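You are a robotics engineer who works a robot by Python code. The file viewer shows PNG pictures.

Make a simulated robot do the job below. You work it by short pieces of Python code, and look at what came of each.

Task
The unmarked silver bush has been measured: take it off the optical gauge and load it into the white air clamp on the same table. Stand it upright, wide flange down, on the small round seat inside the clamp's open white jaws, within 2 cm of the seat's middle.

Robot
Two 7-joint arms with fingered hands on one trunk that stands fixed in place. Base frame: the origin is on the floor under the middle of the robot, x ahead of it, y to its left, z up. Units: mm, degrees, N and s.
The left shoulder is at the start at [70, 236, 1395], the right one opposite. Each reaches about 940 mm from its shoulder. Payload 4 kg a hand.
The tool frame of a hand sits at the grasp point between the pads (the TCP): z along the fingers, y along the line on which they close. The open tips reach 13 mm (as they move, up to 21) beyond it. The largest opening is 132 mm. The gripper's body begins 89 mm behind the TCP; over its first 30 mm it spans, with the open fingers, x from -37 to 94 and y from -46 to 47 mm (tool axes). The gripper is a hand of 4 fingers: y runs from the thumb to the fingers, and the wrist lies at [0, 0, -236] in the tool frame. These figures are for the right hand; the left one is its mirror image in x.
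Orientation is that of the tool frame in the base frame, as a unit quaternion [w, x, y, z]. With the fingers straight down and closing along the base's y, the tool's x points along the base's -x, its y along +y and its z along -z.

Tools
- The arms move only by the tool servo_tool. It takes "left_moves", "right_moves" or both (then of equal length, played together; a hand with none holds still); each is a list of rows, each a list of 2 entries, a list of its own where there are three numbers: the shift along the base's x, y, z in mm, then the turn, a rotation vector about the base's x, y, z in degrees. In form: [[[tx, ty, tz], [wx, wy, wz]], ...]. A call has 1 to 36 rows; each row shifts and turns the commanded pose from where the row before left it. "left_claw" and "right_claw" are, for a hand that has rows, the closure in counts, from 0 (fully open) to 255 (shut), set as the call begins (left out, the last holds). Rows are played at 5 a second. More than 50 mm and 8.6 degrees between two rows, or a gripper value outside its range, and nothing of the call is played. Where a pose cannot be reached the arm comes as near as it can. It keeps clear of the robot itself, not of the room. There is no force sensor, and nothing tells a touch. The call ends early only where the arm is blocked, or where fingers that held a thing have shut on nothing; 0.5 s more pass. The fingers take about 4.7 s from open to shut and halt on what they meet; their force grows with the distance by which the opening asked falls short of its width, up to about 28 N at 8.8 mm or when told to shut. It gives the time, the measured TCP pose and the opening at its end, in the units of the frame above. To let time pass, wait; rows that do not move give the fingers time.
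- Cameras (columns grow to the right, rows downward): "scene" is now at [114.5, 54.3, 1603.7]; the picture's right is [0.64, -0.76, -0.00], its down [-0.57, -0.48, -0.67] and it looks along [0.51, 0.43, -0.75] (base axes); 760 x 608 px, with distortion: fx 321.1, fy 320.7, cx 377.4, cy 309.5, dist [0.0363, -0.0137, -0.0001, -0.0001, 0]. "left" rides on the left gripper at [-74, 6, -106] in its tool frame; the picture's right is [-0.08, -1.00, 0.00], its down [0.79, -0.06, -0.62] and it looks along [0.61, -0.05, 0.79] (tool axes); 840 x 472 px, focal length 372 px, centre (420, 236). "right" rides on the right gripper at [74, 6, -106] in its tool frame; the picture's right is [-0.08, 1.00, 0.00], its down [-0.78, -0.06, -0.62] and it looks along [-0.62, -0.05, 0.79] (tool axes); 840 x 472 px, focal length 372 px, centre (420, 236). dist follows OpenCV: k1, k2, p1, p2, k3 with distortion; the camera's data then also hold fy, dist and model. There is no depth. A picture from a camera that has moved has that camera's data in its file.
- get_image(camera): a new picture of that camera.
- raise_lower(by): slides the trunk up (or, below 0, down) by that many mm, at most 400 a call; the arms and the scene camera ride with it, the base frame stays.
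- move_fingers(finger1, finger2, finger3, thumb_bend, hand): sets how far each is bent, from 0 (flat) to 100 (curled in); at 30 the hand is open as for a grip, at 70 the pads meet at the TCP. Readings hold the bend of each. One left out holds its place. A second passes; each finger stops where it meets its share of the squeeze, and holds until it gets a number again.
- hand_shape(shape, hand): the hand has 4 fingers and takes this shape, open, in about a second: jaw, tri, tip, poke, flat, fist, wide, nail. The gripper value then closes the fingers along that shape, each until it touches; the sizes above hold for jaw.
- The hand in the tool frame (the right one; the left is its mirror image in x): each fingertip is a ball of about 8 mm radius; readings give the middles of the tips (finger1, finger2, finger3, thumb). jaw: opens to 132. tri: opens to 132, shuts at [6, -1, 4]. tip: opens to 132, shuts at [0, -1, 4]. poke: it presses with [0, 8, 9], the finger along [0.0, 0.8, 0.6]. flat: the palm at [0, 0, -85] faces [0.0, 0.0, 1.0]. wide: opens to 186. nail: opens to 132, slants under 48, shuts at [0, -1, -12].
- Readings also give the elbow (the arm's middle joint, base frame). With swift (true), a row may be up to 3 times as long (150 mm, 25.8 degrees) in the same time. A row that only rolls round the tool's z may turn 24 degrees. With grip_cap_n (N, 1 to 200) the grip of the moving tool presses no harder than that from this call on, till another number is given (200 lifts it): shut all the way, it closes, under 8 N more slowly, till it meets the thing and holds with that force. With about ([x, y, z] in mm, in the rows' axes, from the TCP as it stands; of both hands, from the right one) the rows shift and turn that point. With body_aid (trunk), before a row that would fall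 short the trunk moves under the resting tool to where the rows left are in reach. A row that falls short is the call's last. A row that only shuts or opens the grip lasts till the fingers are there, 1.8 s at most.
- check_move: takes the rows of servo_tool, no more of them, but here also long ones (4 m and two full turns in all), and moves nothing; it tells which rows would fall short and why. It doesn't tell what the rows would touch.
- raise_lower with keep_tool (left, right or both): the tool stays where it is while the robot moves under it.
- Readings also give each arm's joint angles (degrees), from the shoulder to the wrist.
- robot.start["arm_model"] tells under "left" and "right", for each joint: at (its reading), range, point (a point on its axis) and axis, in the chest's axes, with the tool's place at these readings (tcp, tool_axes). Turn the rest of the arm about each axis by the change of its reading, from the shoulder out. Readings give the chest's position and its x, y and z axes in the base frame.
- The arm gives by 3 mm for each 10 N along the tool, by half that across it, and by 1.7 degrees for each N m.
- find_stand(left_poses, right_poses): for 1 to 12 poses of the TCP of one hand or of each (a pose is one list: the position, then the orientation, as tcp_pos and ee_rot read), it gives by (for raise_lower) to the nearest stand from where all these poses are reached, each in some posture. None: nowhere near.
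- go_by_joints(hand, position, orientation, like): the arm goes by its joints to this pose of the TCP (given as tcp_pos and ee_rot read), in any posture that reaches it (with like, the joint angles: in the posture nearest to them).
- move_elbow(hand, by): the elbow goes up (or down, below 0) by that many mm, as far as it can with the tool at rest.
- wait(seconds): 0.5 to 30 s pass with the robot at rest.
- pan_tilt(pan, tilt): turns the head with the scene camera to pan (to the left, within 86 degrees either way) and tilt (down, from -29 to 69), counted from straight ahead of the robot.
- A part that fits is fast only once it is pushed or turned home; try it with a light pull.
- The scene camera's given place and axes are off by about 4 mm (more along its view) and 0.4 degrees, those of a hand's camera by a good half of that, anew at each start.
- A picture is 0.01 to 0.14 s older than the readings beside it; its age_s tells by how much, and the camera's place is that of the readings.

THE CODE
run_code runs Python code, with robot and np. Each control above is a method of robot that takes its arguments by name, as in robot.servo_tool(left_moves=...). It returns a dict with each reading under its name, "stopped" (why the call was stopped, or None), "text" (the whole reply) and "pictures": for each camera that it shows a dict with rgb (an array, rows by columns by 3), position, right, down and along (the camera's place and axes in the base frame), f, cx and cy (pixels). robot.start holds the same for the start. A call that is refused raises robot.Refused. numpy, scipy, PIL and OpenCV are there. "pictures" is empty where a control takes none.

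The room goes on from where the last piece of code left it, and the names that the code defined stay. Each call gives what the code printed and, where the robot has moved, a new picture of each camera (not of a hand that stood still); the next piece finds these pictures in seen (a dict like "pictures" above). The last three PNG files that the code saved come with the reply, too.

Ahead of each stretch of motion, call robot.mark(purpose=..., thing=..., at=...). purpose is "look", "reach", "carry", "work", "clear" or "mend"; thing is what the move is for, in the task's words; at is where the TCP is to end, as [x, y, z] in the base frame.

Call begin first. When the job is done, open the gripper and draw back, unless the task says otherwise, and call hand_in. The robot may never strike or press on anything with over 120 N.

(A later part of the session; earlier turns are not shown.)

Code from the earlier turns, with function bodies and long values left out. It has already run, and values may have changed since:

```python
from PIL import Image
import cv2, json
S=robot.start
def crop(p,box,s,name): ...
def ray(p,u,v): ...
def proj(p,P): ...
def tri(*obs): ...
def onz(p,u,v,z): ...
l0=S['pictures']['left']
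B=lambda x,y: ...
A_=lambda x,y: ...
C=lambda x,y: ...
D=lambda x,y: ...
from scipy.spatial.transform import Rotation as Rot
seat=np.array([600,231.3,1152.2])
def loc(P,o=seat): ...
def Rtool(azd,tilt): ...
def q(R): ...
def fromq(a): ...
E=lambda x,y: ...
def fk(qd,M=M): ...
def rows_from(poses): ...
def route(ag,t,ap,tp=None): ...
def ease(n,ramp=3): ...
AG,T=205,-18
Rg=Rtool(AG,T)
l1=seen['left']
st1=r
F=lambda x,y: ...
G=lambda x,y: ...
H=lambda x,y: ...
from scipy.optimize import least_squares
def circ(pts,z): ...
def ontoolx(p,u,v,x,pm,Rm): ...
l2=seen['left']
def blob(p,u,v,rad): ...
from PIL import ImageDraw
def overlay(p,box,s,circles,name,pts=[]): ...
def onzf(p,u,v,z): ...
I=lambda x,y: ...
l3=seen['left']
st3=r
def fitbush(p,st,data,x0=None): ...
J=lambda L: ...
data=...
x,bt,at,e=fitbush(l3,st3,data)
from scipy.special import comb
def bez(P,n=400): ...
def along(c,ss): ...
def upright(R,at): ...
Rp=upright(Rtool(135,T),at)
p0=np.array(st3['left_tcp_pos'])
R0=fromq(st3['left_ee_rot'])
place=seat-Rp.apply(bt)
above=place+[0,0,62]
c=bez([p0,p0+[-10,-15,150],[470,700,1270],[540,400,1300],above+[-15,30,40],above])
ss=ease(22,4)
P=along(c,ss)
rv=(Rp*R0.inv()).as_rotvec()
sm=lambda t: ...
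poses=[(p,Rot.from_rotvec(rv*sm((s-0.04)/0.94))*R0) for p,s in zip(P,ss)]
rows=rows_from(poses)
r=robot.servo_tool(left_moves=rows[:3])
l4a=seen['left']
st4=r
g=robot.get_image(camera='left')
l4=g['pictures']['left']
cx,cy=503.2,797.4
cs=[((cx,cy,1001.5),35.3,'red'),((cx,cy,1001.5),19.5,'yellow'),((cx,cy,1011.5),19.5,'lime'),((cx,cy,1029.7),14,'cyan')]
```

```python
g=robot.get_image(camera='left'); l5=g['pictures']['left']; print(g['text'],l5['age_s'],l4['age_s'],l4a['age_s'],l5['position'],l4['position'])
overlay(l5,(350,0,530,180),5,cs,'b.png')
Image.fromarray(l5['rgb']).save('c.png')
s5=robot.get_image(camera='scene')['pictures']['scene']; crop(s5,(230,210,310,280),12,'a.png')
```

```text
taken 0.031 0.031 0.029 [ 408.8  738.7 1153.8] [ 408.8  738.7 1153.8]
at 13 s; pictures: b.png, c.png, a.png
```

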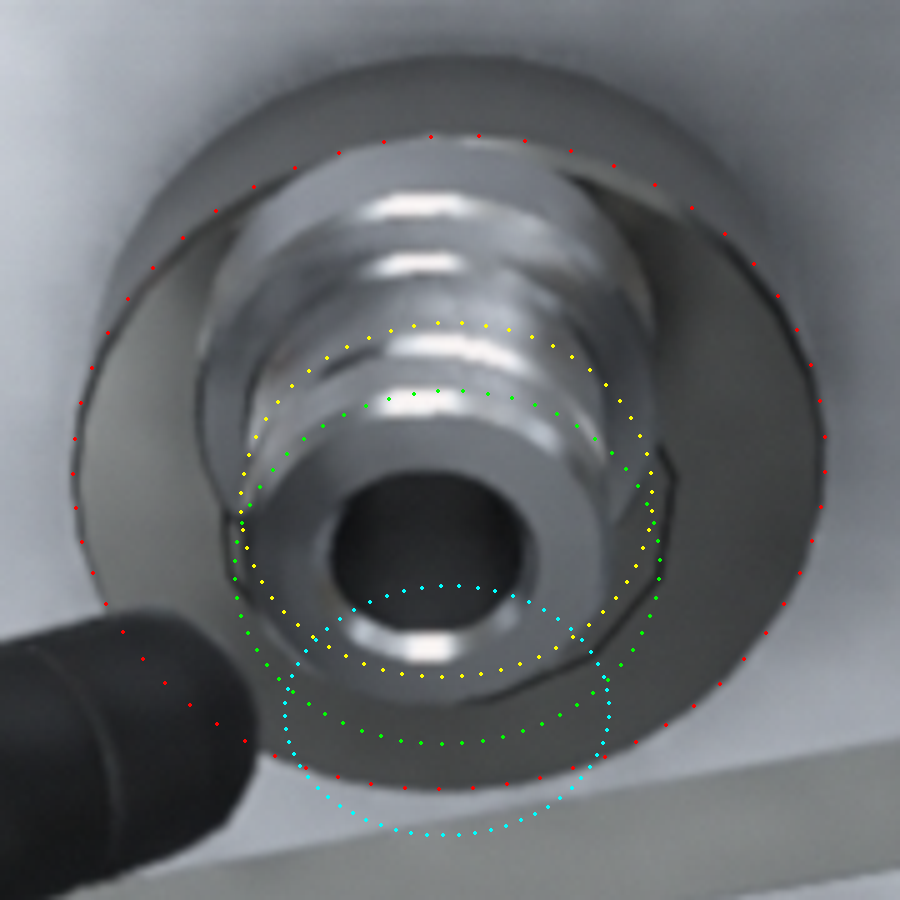

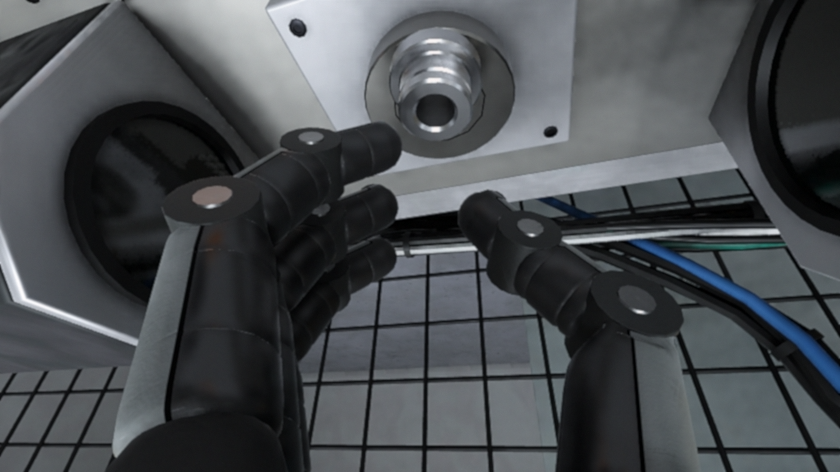

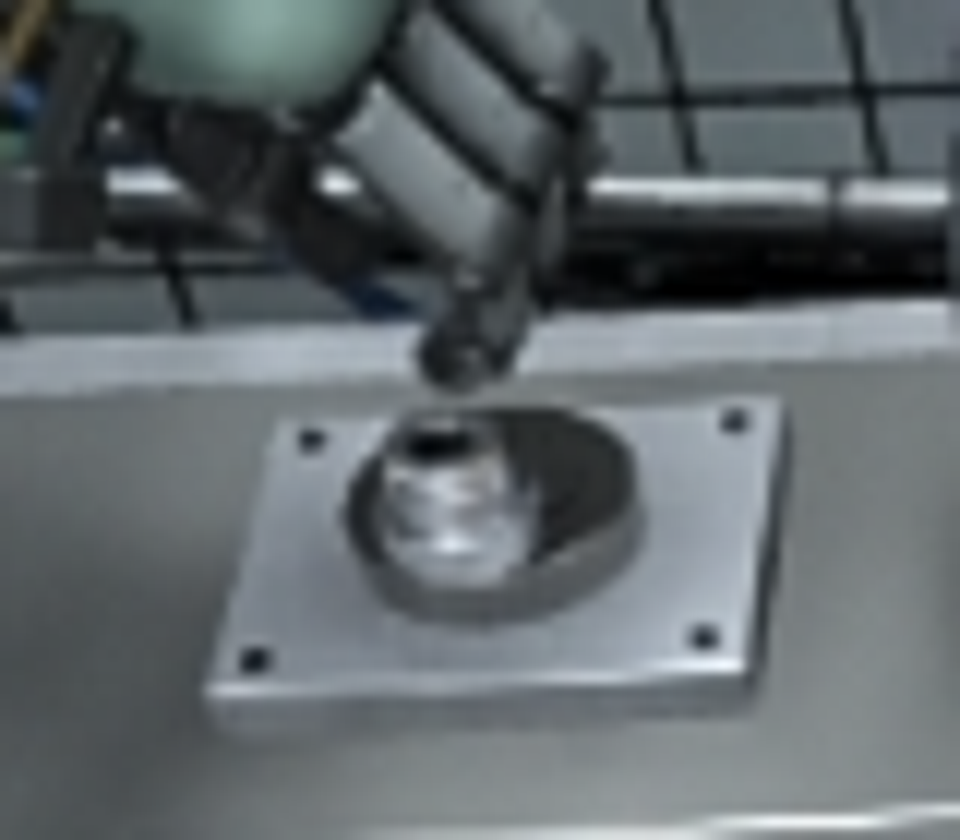

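```python
def tipsover(p,st,box,s,name,rad=8):
    Rm=fromq(st['left_ee_rot']);pm=np.array(st['left_tcp_pos'])
    a=(255*(p['rgb']/255.)**0.55).astype(np.uint8)
    im=Image.fromarray(a).crop(box); im=im.resize((im.width*s,im.height*s),Image.BICUBIC); d=ImageDraw.Draw(im)
    for t in st['left_fingertips']:
        c=pm+Rm.apply(t); v=c-p['position']; v/=np.linalg.norm(v); e1=np.cross(v,[0,0,1]);e1/=np.linalg.norm(e1);e2=np.cross(v,e1)
        an=np.linspace(0,2*np.pi,50)[:,None]
        for x,y in (proj(p,c+rad*(np.cos(an)*e1+np.sin(an)*e2))-box[:2])*s: d.ellipse([x-1,y-1,x+1,y+1],fill='red')
    im.save(name)
tipsover(l0,S,(130,80,720,320),2,'a.png')
tipsover(l1,st1,(250,100,600,300),4,'b.png')
tipsover(l4a,st4,(320,100,540,300),5,'c.png')
```

```text
at 13 s; pictures: a.png, b.png, c.png
```

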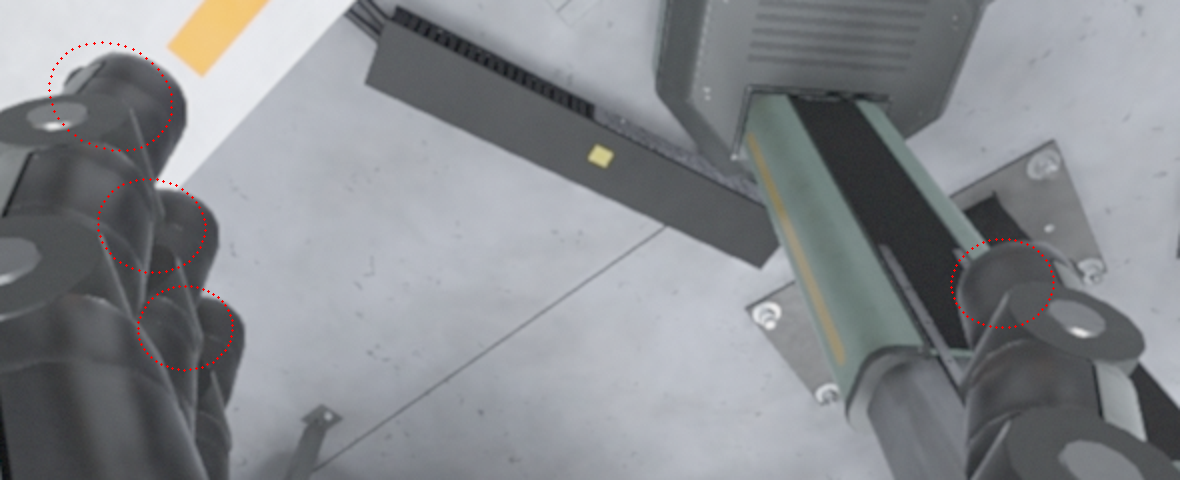

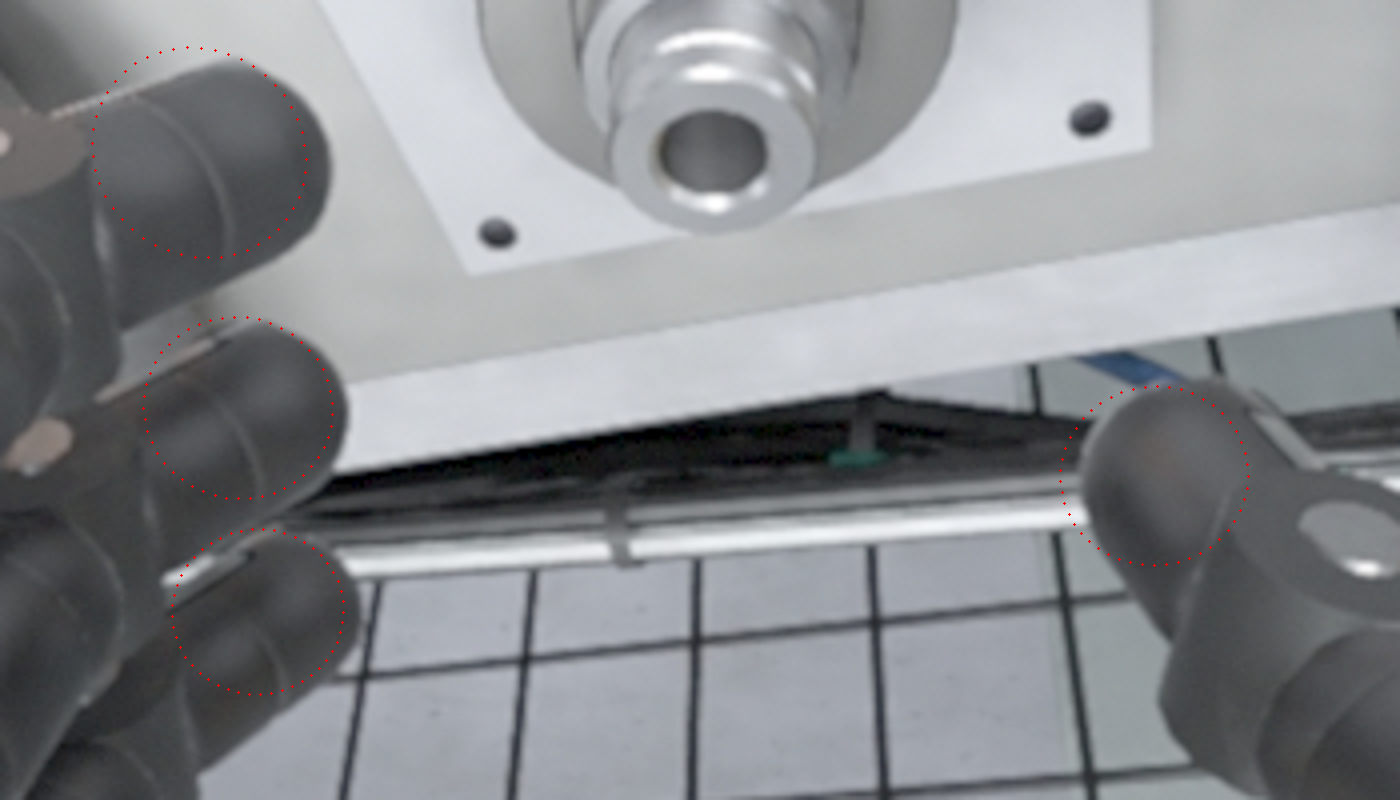

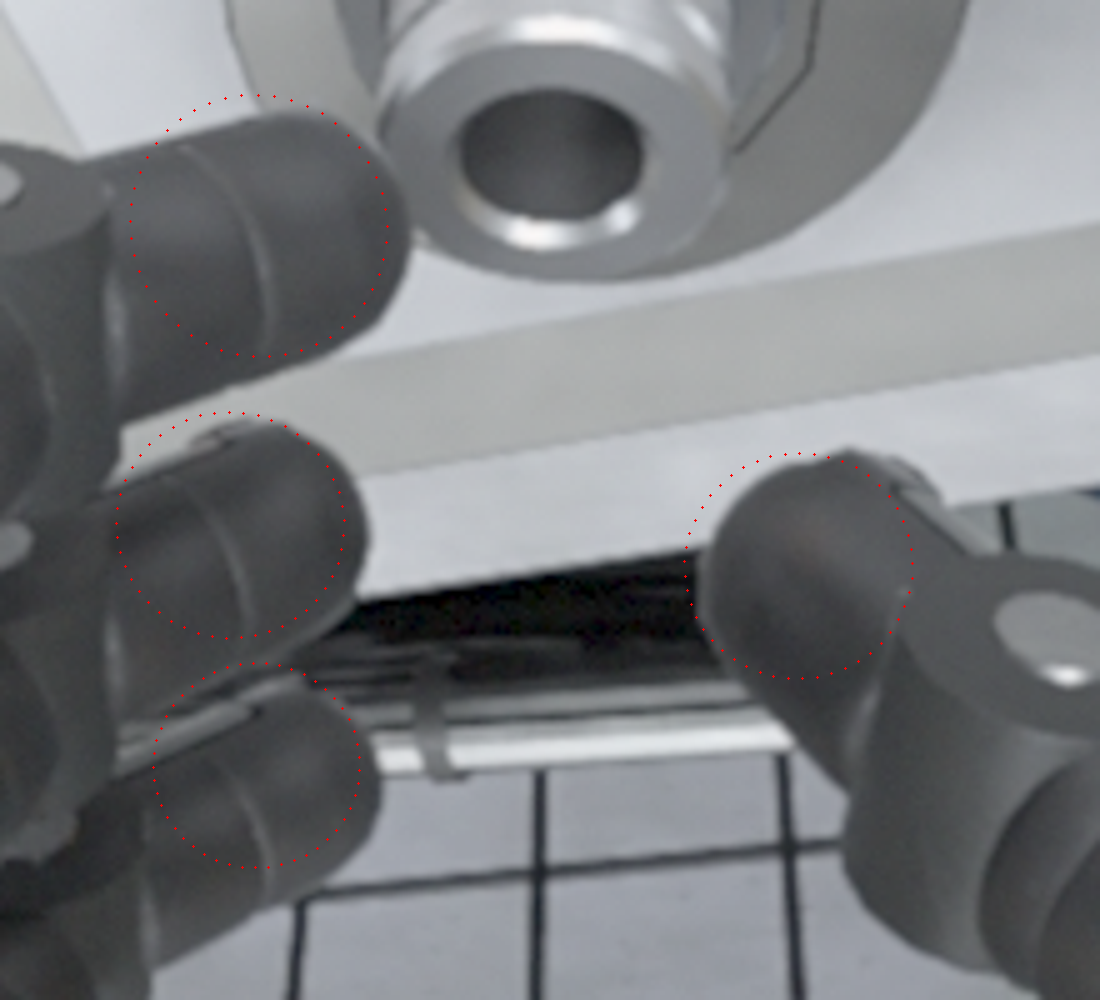

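```python
hs={'l1':[blob(l1,317,47,10),blob(l1,522,129,7)],'l2':[blob(l2,280,66,12),blob(l2,544,164,9)],'l3':[blob(l3,248,74,15),blob(l3,560,187,10)],'l4':[blob(l4,297,28,12),blob(l4,550,132,9)]}
for z in (983,986,989,992):
    print(z,[(k,round(float(np.linalg.norm(onzf(*h[0],z)-onzf(*h[1],z))),1),((onzf(*h[0],z)+onzf(*h[1],z))/2)[:2].round(1).tolist()) for k,h in hs.items()])
tipsover(l3,st3,(330,100,520,300),6,'a.png')
def gcrop(p,box,s,name,g=0.7):
    a=(255*(p['rgb']/255.)**g).astype(np.uint8); im=Image.fromarray(a).crop(box); im.resize((im.width*s,im.height*s),Image.BICUBIC).save(name)
gcrop(l4,(375,15,500,150),8,'b.png')
```

```text
983 [('l1', 141.2, [505.4, 799.0]), ('l2', 141.8, [505.4, 798.7]), ('l3', 142.9, [507.3, 799.9]), ('l4', 141.4, [505.9, 799.1])]
986 [('l1', 139.1, [503.6, 798.0]), ('l2', 139.0, [503.3, 797.5]), ('l3', 139.4, [505.0, 798.7]), ('l4', 138.9, [504.2, 798.0])]
989 [('l1', 137.1, [501.8, 797.0]), ('l2', 136.2, [501.2, 796.4]), ('l3', 135.9, [502.8, 797.4]), ('l4', 136.4, [502.5, 797.0])]
992 [('l1', 135.0, [500.0, 796.0]), ('l2', 133.4, [499.1, 795.2]), ('l3', 132.5, [500.5, 796.1]), ('l4', 133.9, [500.8, 795.9])]
at 13 s; pictures: a.png, b.png
```

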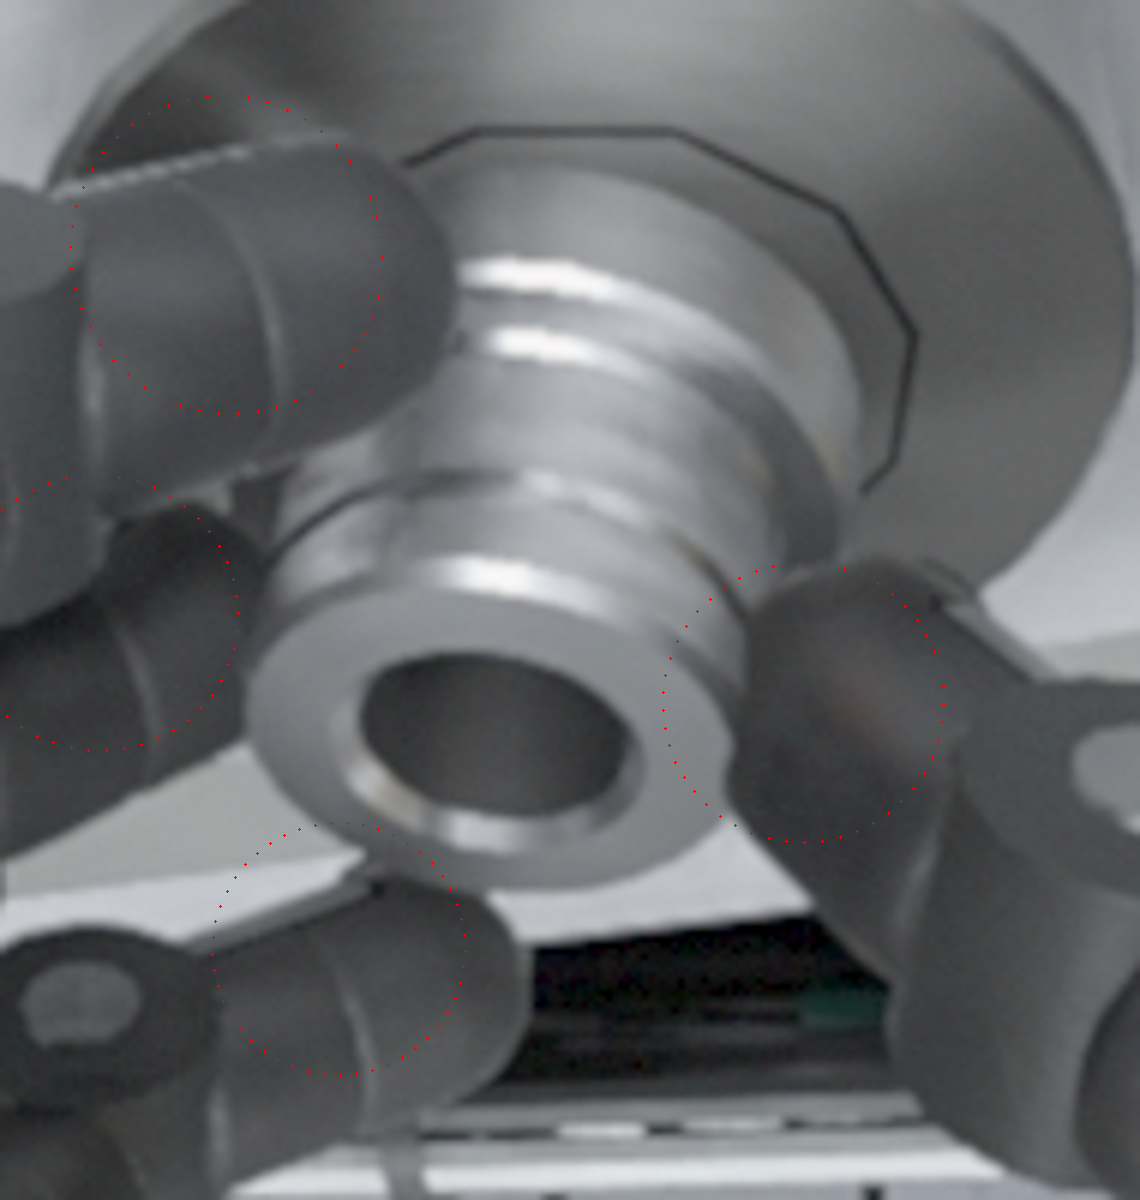

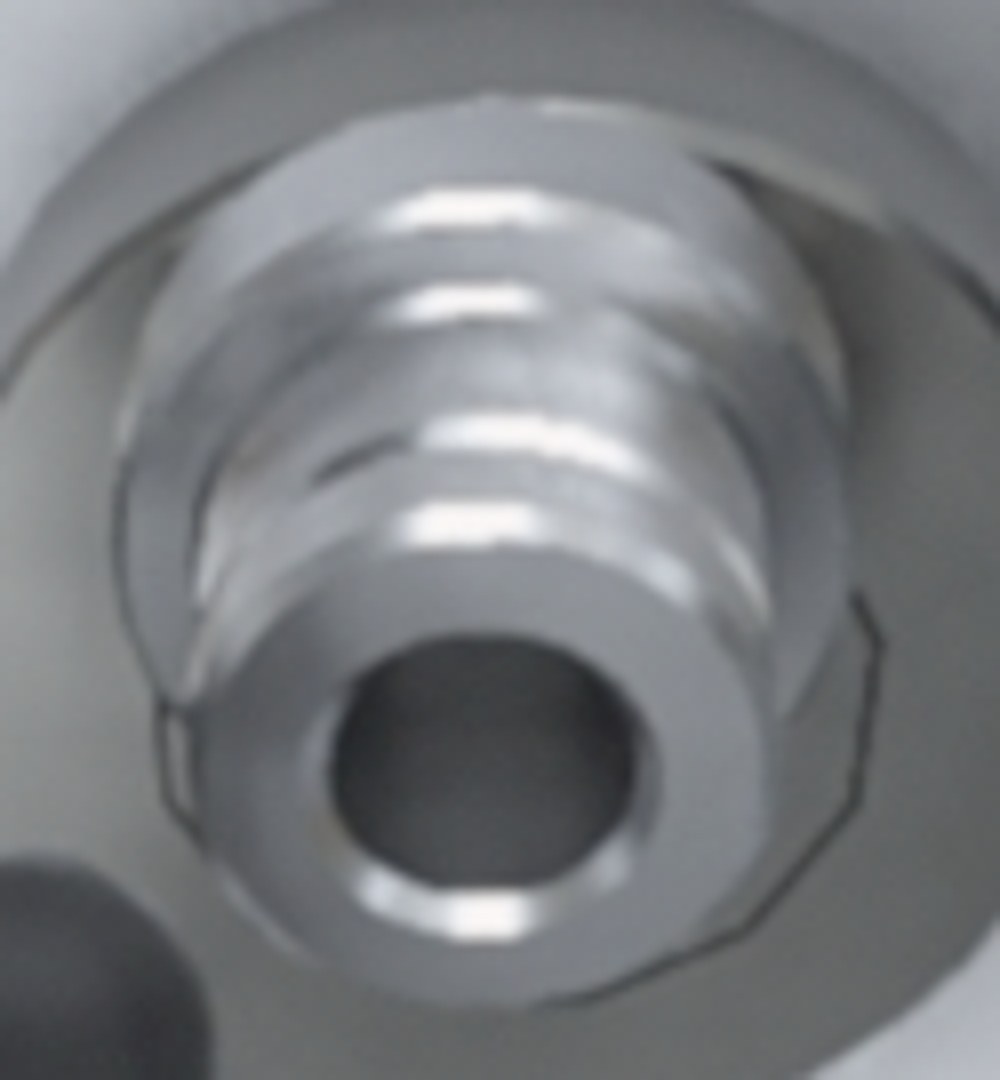

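```python
K=lambda x,y:(l4,375+x/8,15+y/8)
top4=[K(*p) for p in [(200,760),(270,620),(480,545),(700,620),(770,775),(690,940),(485,1008),(290,945)]]
bore4=[K(*p) for p in [(332,765),(380,668),(485,633),(595,670),(637,765),(590,858),(485,890),(375,855)]]
base4=[K(*p) for p in [(490,100),(320,138),(200,228),(135,350),(700,158),(790,250),(845,370)]]
print(circ(top4,1030),circ(bore4,1029),circ(base4,1002.3))
# tool pose now, from the camera's pose
def camR(p): return np.c_[p['right'],p['down'],p['along']]
Rc=fromq(S['left_ee_rot']).inv().as_matrix()@camR(l0); pc=fromq(S['left_ee_rot']).inv().apply(l0['position']-np.array(S['left_tcp_pos']))
def toolof(p):
    R=Rot.from_matrix(camR(p)@Rc.T); return p['position']-R.apply(pc),R
pn,Rn=toolof(l4); print(pn,pc,toolof(l3)[0],toolof(l2)[0],toolof(l1)[0])
b=np.array([494,791,1025.])
for dz in (0,50,100,150):
  for ag,t in [(205,-3),(205,-5),(205,-7),(205,-10),(225,-3),(225,-5),(225,-7)]:
    o=np.array([0,0,dz]);Rg2=Rtool(ag,t);Rp2=Rtool(135,t)
    ps=[(pn,Rn),(pn+o+[0,0,1],Rn),(b+o+[0,0,30],Rg2),(b+o,Rg2),(b+o+[-10,-30,120],Rg2),(o+[520,450,1260],Rtool((ag+135)/2,t)),(o+[600,231,1240],Rp2),(o+[600,231,1175],Rp2)]
    print(dz,ag,t,robot.check_move(left_moves=rows_from(ps))['text'].split('\n')[0][:150])
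```

```text
(array([490.6, 787.8,  14. ]), np.float64(0.28)) (array([489.9, 787.5,   7.7]), np.float64(0.13)) (array([490.7, 787.7,  20. ]), np.float64(0.12))
[ 498.39008921  786.99447529 1075.48991398] [ -72.87670667    6.13501839 -105.55831173] [ 502.86502607  795.91833756 1027.95293699] [ 489.38958498  787.84824486 1056.06084548] [ 470.28307375  777.06262943 1111.47676251]
0 205 -3 left hand would fall short: row 2, 3, 4, 6 (row 2: joint 1 at its end (1 is at the shoulder); short by 6.0 mm and 4.0 degrees; another posture of the 
0 205 -5 left hand would fall short: row 2, 3 (row 2: joint 1 at its end (1 is at the shoulder); short by 4.0 mm and 2.0 degrees; another posture of the arm re
0 205 -7 left hand would fall short: row 3 (row 3: joint 1 at its end (1 is at the shoulder); short by 27.0 mm and 1.0 degrees; another posture of the arm reac
0 205 -10 left hand would fall short: row 3 (row 3: joint 1 at its end (1 is at the shoulder); short by 12.0 mm and 0.0 degrees; another posture of the arm reac
0 225 -3 left hand would fall short: row 2, 3, 6 (row 2: joint 1 at its end (1 is at the shoulder); short by 6.0 mm and 7.0 degrees; another posture of the arm
0 225 -5 left hand would fall short: row 2, 3 (row 2: joint 1 at its end (1 is at the shoulder); short by 3.0 mm and 3.0 degrees; another posture of the arm re
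0 225 -7 left hand would fall short: row 3 (row 3: joint 1 at its end (1 is at the shoulder); short by 31.0 mm and 0.0 degrees; another posture of the arm reac
50 205 -3 left hand would fall short: row 3, 6, 7 (row 3: joint 1 at its end (1 is at the shoulder); short by 21.0 mm and 0.0 degrees; another posture of the ar
50 205 -5 left hand would fall short: row 6 (row 6: joint 2, 5 at its end (1 is at the shoulder); short by 19.0 mm and 3.0 degrees; another posture of the arm r
50 205 -7 every row is in reach
50 205 -10 every row is in reach
50 225 -3 left hand would fall short: row 3, 6, 7 (row 3: joint 1 at its end (1 is at the shoulder); short by 18.0 mm and 0.0 degrees; another posture of the ar
50 225 -5 left hand would fall short: row 6 (row 6: joint 2, 5 at its end (1 is at the shoulder); short by 19.0 mm and 4.0 degrees; another posture of the arm r
50 225 -7 every row is in reach
100 205 -3 left hand would fall short: row 6, 7 (row 6: joint 2, 5 at its end (1 is at the shoulder); short by 95.0 mm and 14.0 degrees; another posture of the a
100 205 -5 left hand would fall short: row 6, 7 (row 6: joint 2, 5 at its end (1 is at the shoulder); short by 67.0 mm and 10.0 degrees; another posture of the a
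100 205 -7 left hand would fall short: row 6, 7 (row 6: joint 2, 5 at its end (1 is at the shoulder); short by 37.0 mm and 5.0 degrees; another posture of the ar
100 205 -10 every row is in reach
100 225 -3 left hand would fall short: row 6, 7 (row 6: joint 2, 5 at its end (1 is at the shoulder); short by 99.0 mm and 19.0 degrees; another posture of the a
100 225 -5 left hand would fall short: row 6, 7 (row 6: joint 2, 5 at its end (1 is at the shoulder); short by 69.0 mm and 14.0 degrees; another posture of the a
100 225 -7 left hand would fall short: row 6, 7 (row 6: joint 2, 5 at its end (1 is at the shoulder); short by 37.0 mm and 7.0 degrees; another posture of the ar
150 205 -3 left hand would fall short: row 5, 6, 7 (row 5: joint 2, 5 at its end (1 is at the shoulder); short by 35.0 mm and 4.0 degrees; another posture of the
150 205 -5 left hand would fall short: row 6, 7 (row 6: joint 2, 5 at its end (1 is at the shoulder); short by 188.0 mm and 28.0 degrees; another posture of the 
150 205 -7 left hand would fall short: row 6, 7 (row 6: joint 2, 5 at its end (1 is at the shoulder); short by 118.0 mm and 18.0 degrees; another posture of the 
150 205 -10 left hand would fall short: row 6, 7 (row 6: joint 2, 5 at its end (1 is at the shoulder); short by 59.0 mm and 9.0 degrees; another posture of the ar
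150 225 -3 left hand would fall short: row 5, 6, 7 (row 5: joint 2, 5 at its end (1 is at the shoulder); short by 37.0 mm and 5.0 degrees; another posture of the
150 225 -5 left hand would fall short: row 6, 7 (row 6: joint 2, 5 at its end (1 is at the shoulder); short by 186.0 mm and 36.0 degrees; another posture of the 
150 225 -7 left hand would fall short: row 6, 7 (row 6: joint 2, 5 at its end (1 is at the shoulder); short by 127.0 mm and 24.0 degrees; another posture of the
at 13 s; pictures: scene
```

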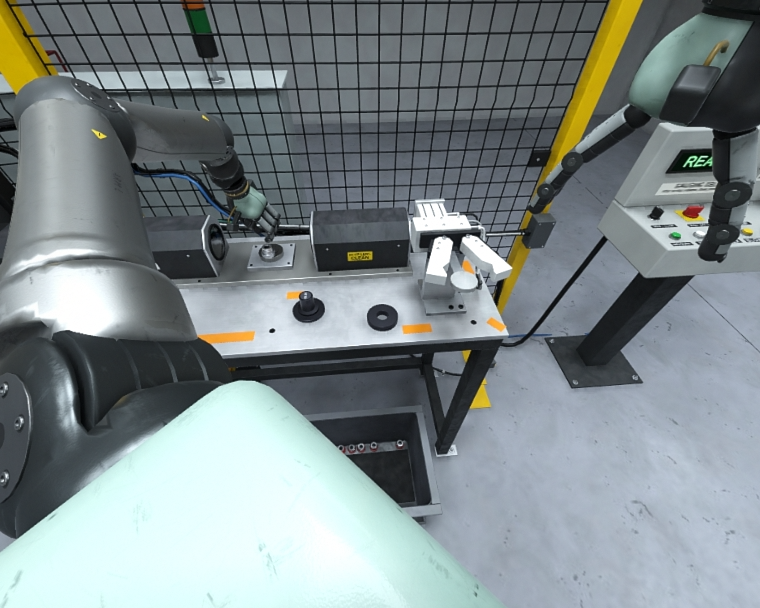

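```python
cen=np.array([504,798,0.])
P,e=tri((l1,173,25),(l2,97,38),(l3,30,39),A_(708,485)); print('housing corner',P,e,loc(P,cen))
P,e=tri((l1,76,141),(l4,15,298),A_(672,325)); print('upper corner',P,e,loc(P,cen))
P,e=tri((l1,656,118),(l2,707,150),(l3,747,170),A_(175,335)); print('left corner',P,e,loc(P,cen))
def Rt2(a,t,xt=2.5): return Rtool(a,t)*Rot.from_euler('x',-xt,degrees=True)
Rg2=Rt2(200,-7)
axisP=np.array([490.6,786.2,1021.]); grasp2=axisP-Rg2.apply([-7,-0.5,4.7]); print(grasp2)
for n,t in dict(f1=[-23,16,5],f2=[0,21,5],th=[0,-22,3.8],spare=[23,103,-13]).items():
    P=grasp2+Rg2.apply(t); print(n,loc(P,cen),round(P[2]-1002,1))
for dz in (50,60):
    o=np.array([0,0,dz]);Rp2=Rt2(135,-7)
    ps=[(pn,Rn),(pn+o,Rn),(grasp2+o+[0,0,25],Rg2),(grasp2+o+[2,2,-3],Rg2),(grasp2+o+[-10,-30,120],Rg2),(o+[520,450,1255],Rt2(165,-7)),(o+[600,231,1232],Rp2),(o+[604,227,1175],Rp2)]
    print(dz,robot.check_move(left_moves=rows_from(ps))['text'].split('\n')[0][:200])
```

```text
housing corner [550.6 652.4 970.8] [0.7, 0.6, 0.6, 0.8] [135.5 -70.7 970.8]
upper corner [ 551.2  661.9 1084.6] [14.9, 32.1, 18.2] [ 129.3  -63.5 1084.6]
left corner [450.5 949.3 972.6] [1.1, 1.2, 1.9, 2.6] [-144.5   69.9  972.6]
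[ 496.68931939  788.10291683 1026.53525943]
f1 [   6.9  -39.3 1019.5] 17.5
f2 [  21.1  -20.8 1022.5] 20.5
th [ -17.7   -2.3 1021.8] 19.8
spare [ 103.1  -37.2 1046.7] 44.7
50 every row is in reach
60 every row is in reach
at 13 s; pictures: scene
```

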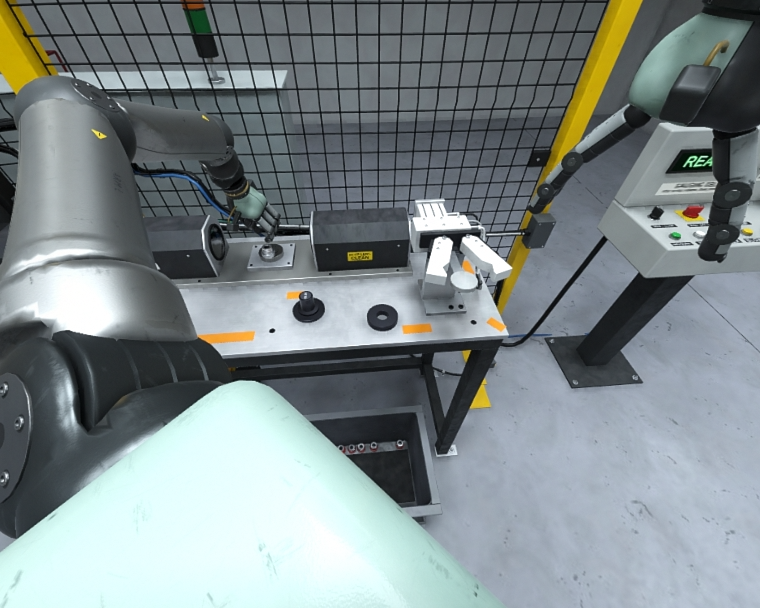

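```python
robot.mark(purpose='mend',thing='unmarked silver bush',at=[float(x) for x in grasp2])
r=robot.raise_lower(by=-55,keep_tool='left'); print(r['stopped'],r['left_tcp_pos'],r['chest position'])
r=robot.hand_shape(shape='tri',hand='left'); print(r['left_fingertips'],r['left_tcp_pos'])
def cur(r): return np.array(r['left_tcp_pos']),fromq(r['left_ee_rot'])
def line(r,p1,R1,n,ramp=2):
    p0,R0=cur(r); rv=(R1*R0.inv()).as_rotvec()
    return rows_from([(p0+(p1-p0)*s,Rot.from_rotvec(rv*s)*R0) for s in ease(n,ramp)])
ft=np.array(r['left_fingertips'])
if ft[2,1]>90 and ft[0,1]<80 and abs(ft[3,0])<2:
    r=robot.servo_tool(left_moves=line(r,grasp2,Rg2,10),left_claw=150)
print(r['text'])
```

```text
None [498.4, 786.8, 1076.2] [3.5, 3.7, 1340.4]
[[-23.5, 71.8, 5.9], [-0.6, 72.3, 5.7], [22.6, 95.2, -6.1], [0.4, -71.7, 4.8]] [498.3, 786.6, 1075.9]
clock: 18.0
left_tcp_pos: [497.4, 788.8, 1026.2]
left_ee_rot: [0.012, 0.983, 0.169, 0.066]
left_grip_width: 54.5
left_shape: tri
left_bend: [54.0, 54.0, 6.0, 53.0]
left_fingertips: [[-22.8, 34.6, 5.0], [-0.2, 35.1, 5.3], [23.0, 96.9, -6.9], [0.7, -36.9, 4.3]]
left_joint angles: [-65.9, 123.9, -1.1, 39.3, -23.6, 57.7, 33.9]
left_elbow: [257.1, 523.0, 1389.4]
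right_tcp_pos: [483.8, 48.0, 1372.3]
right_ee_rot: [-0.001, 0.0, 1.0, -0.001]
right_grip_width: 131.9
right_shape: jaw
right_bend: [30.0, 30.0, 30.0, 30.0]
right_fingertips: [[23.4, 73.7, 4.7], [0.6, 73.7, 4.3], [-22.5, 73.6, 5.3], [-0.5, -73.9, 4.7]]
right_joint angles: [149.0, -8.0, -119.6, 69.8, -83.6, 66.9, 64.9]
right_elbow: [256.0, -160.0, 1625.1]
left joints allow a turn about the tool's z of: [240.0, -130.0]
trunk travel left (down, up): [-820.0, 120.0]
chest position: [3.9, 3.7, 1340.2]
chest axes: [[1.0, 0.0, -0.0033], [0.0, 1.0, -0.0028], [0.0033, 0.0028, 1.0]]
head pan, tilt: [40.2, 48.0]
at 18 s; pictures: scene, right, left
```

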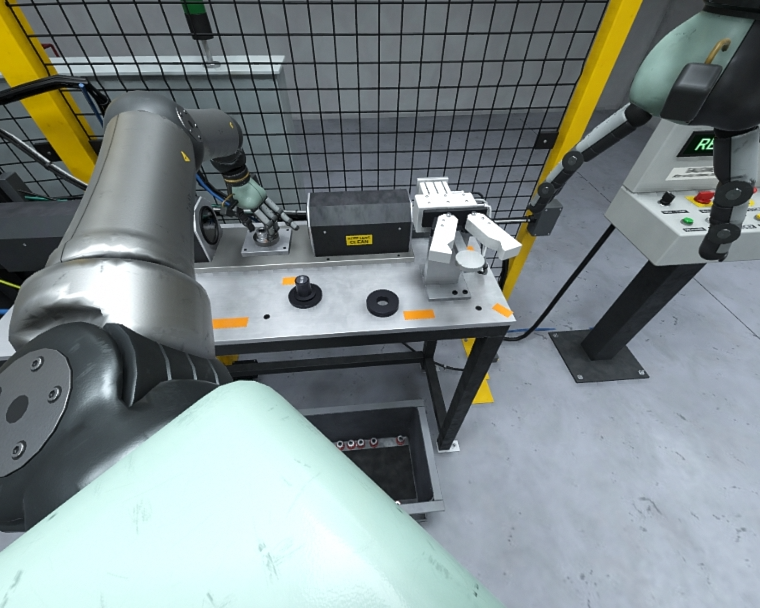

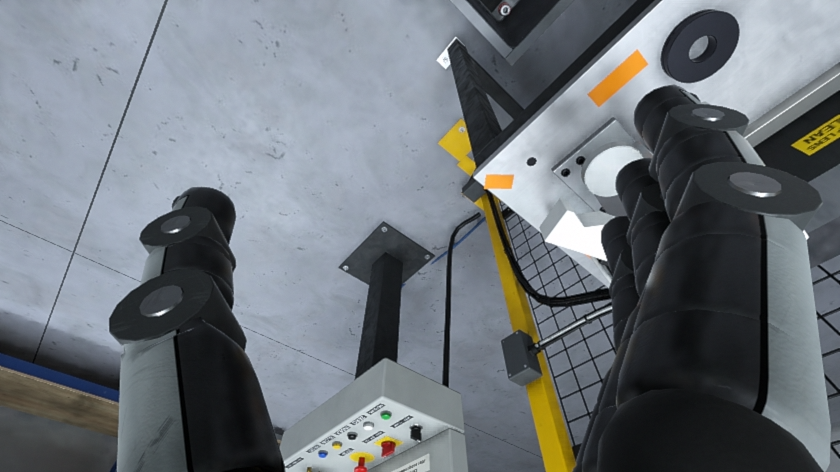

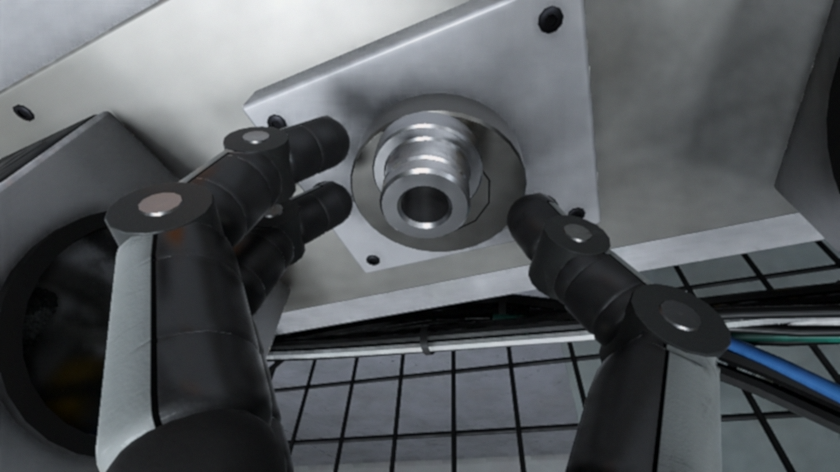

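```python
st6=r; r6=seen['right']; s6=seen['scene']; l6=robot.get_image(camera='left')['pictures']['left']
print(toolof(l6)[0],toolof(seen['left'])[0])
cx,cy=490.6,787.7
overlay(l6,(355,95,505,250),7,[((cx,cy,1002.3),20,'yellow'),((cx,cy,1011.5),19.5,'lime'),((cx,cy,1030),14,'cyan')],'a.png')
tipsover(l6,st6,(280,95,570,280),4,'b.png')
```

```text
[ 497.12475174  790.54376903 1026.72257244] [ 497.12475174  790.54376903 1026.72257244]
at 18 s; pictures: a.png, b.png
```

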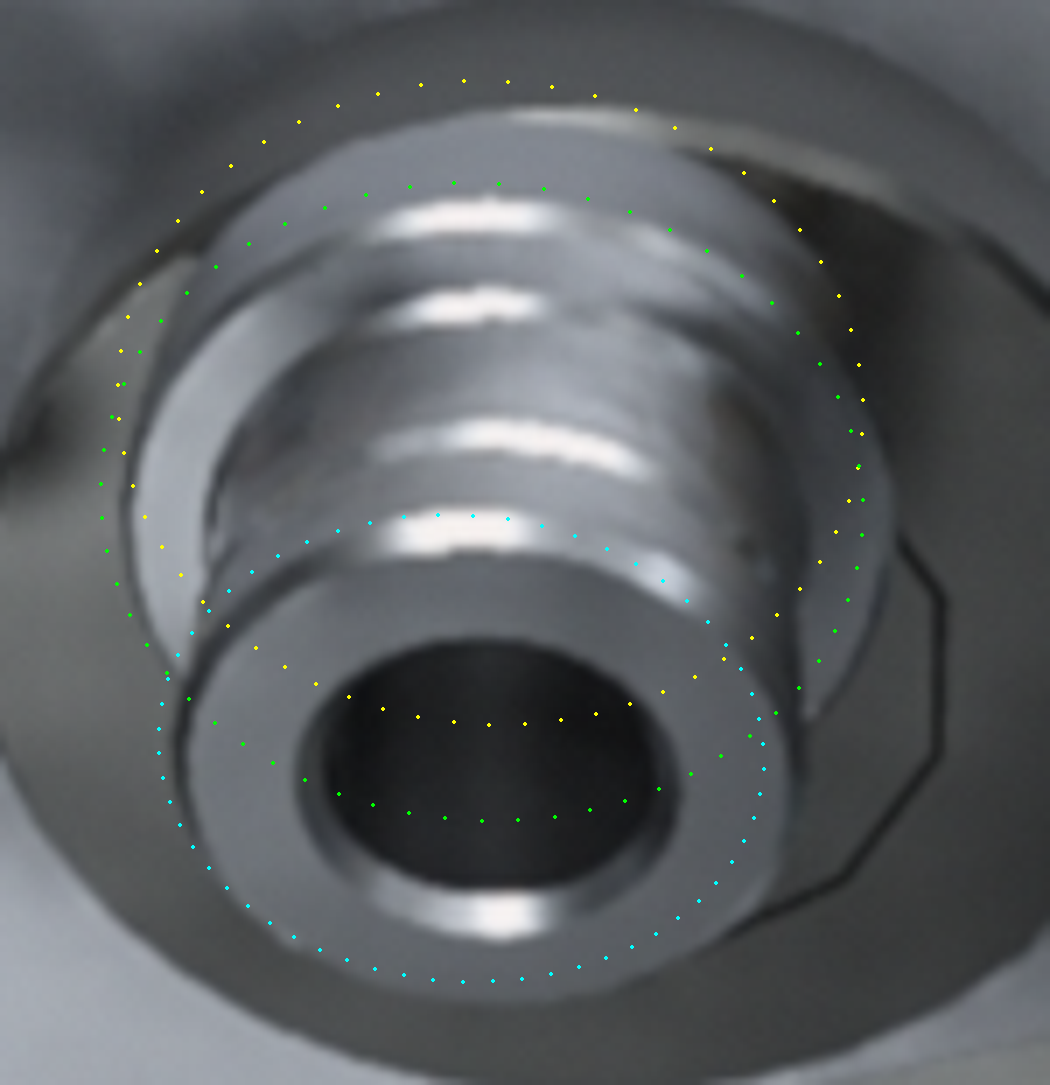

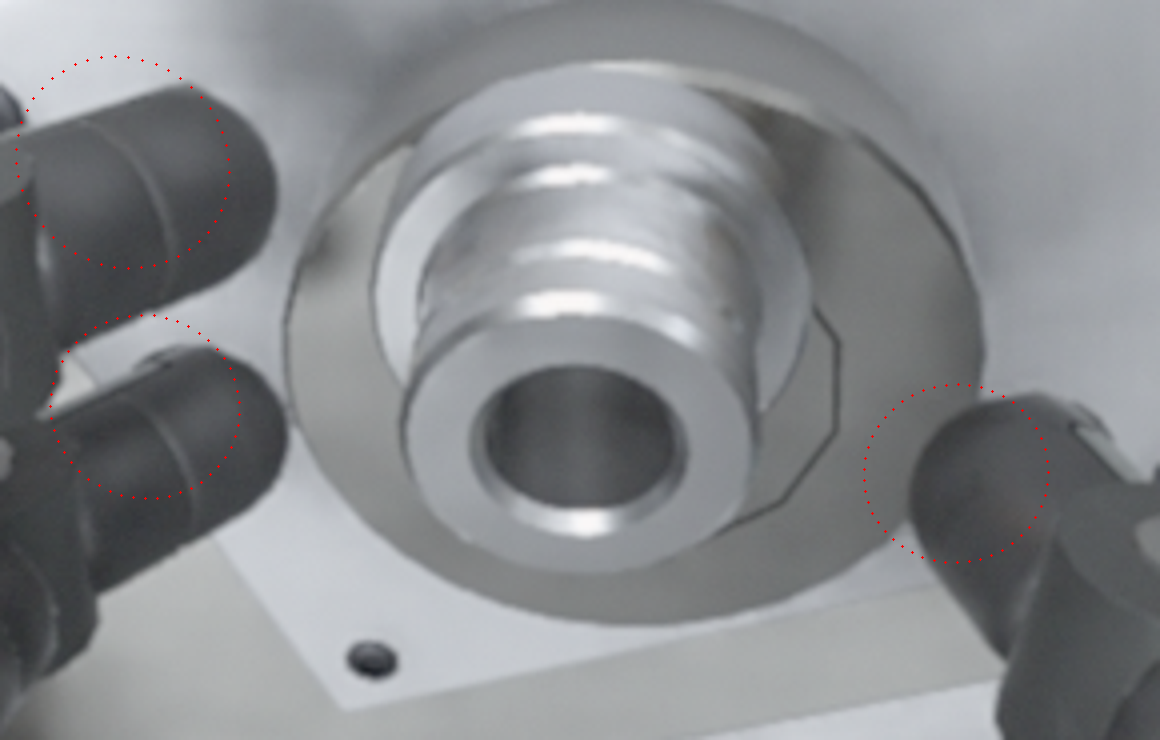

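```python
r=robot.servo_tool(left_moves=[[[0,0,0],[0,0,0]]],left_claw=255,grip_cap_n=14); st7=r
print({k:r[k] for k in ['clock','stopped','left_tcp_pos','left_grip_width','left_bend','left_fingertips']})
l7=robot.get_image(camera='left')['pictures']['left']
gcrop(l7,(340,95,520,270),6,'a.png')
```

```text
{'clock': 21.1, 'stopped': None, 'left_tcp_pos': [497.8, 789.3, 1025.4], 'left_grip_width': 20.4, 'left_bend': [67.0, 63.0, 19.0, 63.0], 'left_fingertips': [[-23.2, 13.0, 3.9], [-0.4, 19.9, 5.4], [22.9, 85.4, -0.7], [-0.3, -18.7, 3.3]]}
at 21 s; pictures: scene, left, a.png
```

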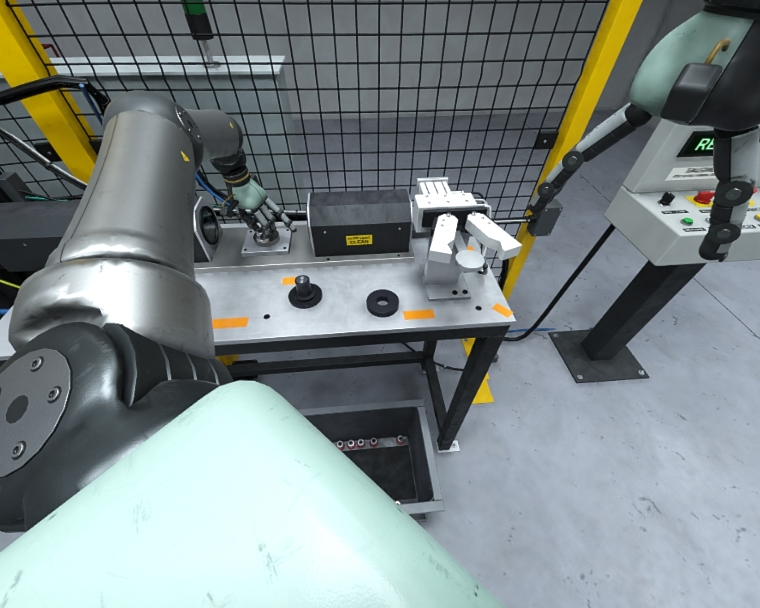

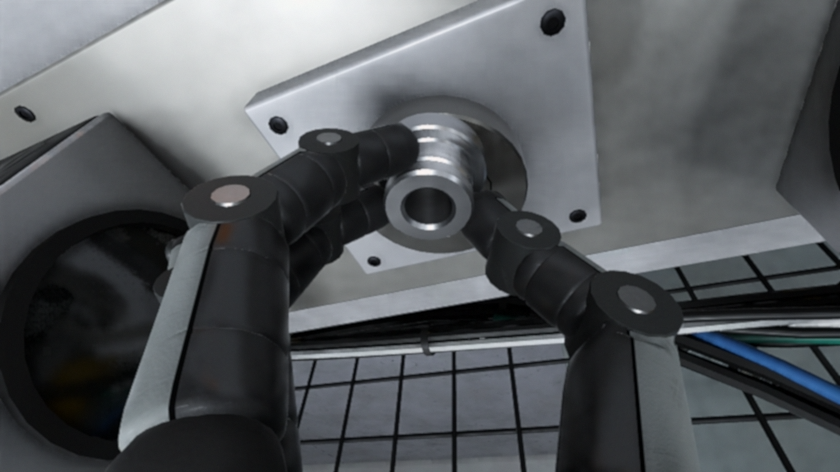

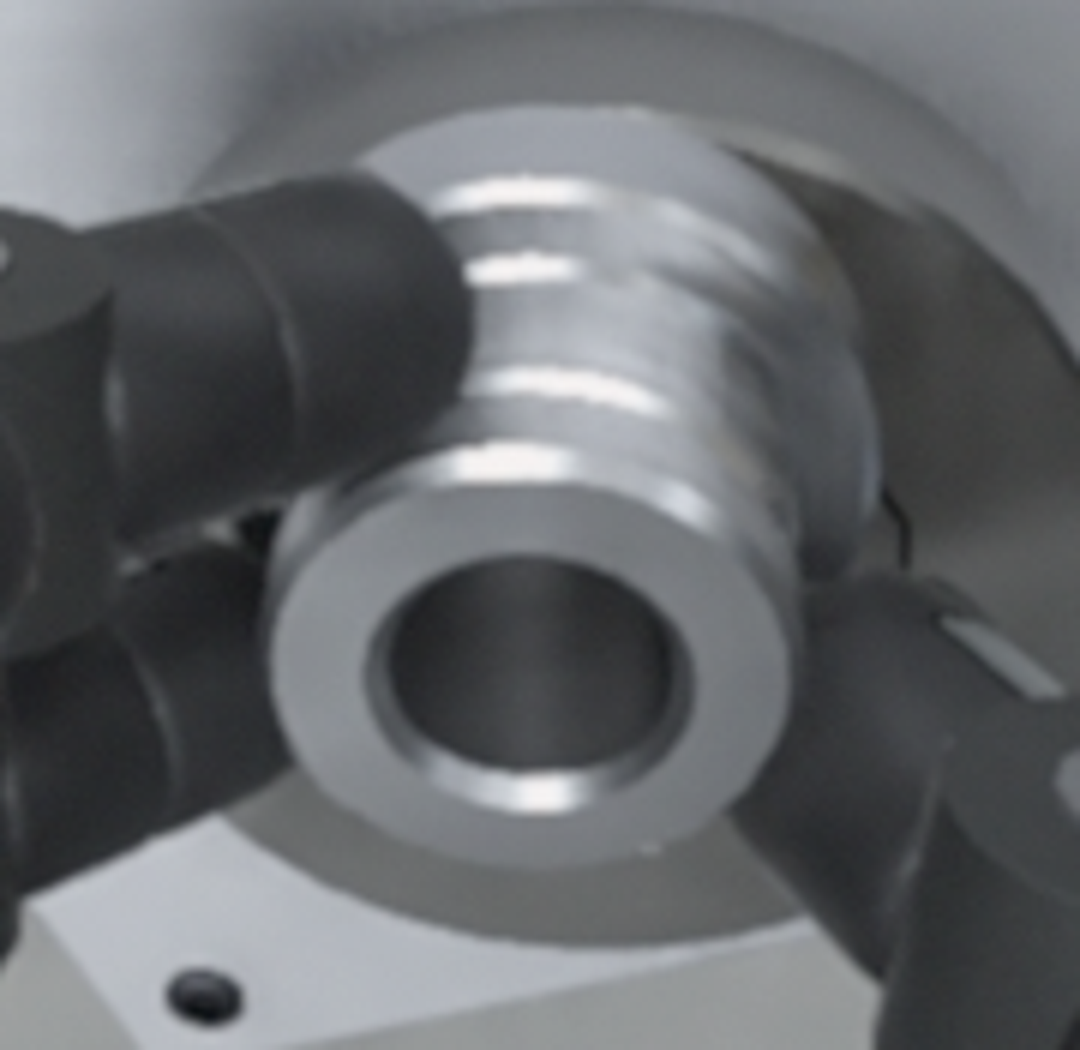

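```python
Rp2=Rt2(135,-7)
bt2=np.array([-7,0.6,4.7])+Rg2.inv().apply([0,0,-18.3])
place=seat-Rp2.apply(bt2); print(place)
robot.mark(purpose='carry',thing='unmarked silver bush',at=[float(x) for x in place])
r=robot.servo_tool(left_moves=[[[0,0,5],[0,0,0]],[[0,-0.5,8],[0,0,0]],[[-0.5,-1,9],[0,0,0]]]); st8=r
print({k:r[k] for k in ['clock','stopped','left_tcp_pos','left_grip_width','left_bend','left_fingertips']})
l8=robot.get_image(camera='left')['pictures']['left']
gcrop(l8,(340,95,520,270),6,'a.png')
```

```text
[ 605.07929784  227.3583522  1175.98763575]
{'clock': 22.2, 'stopped': None, 'left_tcp_pos': [495.4, 788.0, 1048.6], 'left_grip_width': 20.3, 'left_bend': [67.0, 63.0, 27.0, 63.0], 'left_fingertips': [[-23.2, 13.0, 3.9], [-0.4, 19.9, 5.4], [22.9, 76.7, 3.6], [-0.3, -18.7, 3.3]]}
at 22 s; pictures: scene, left, a.png
```

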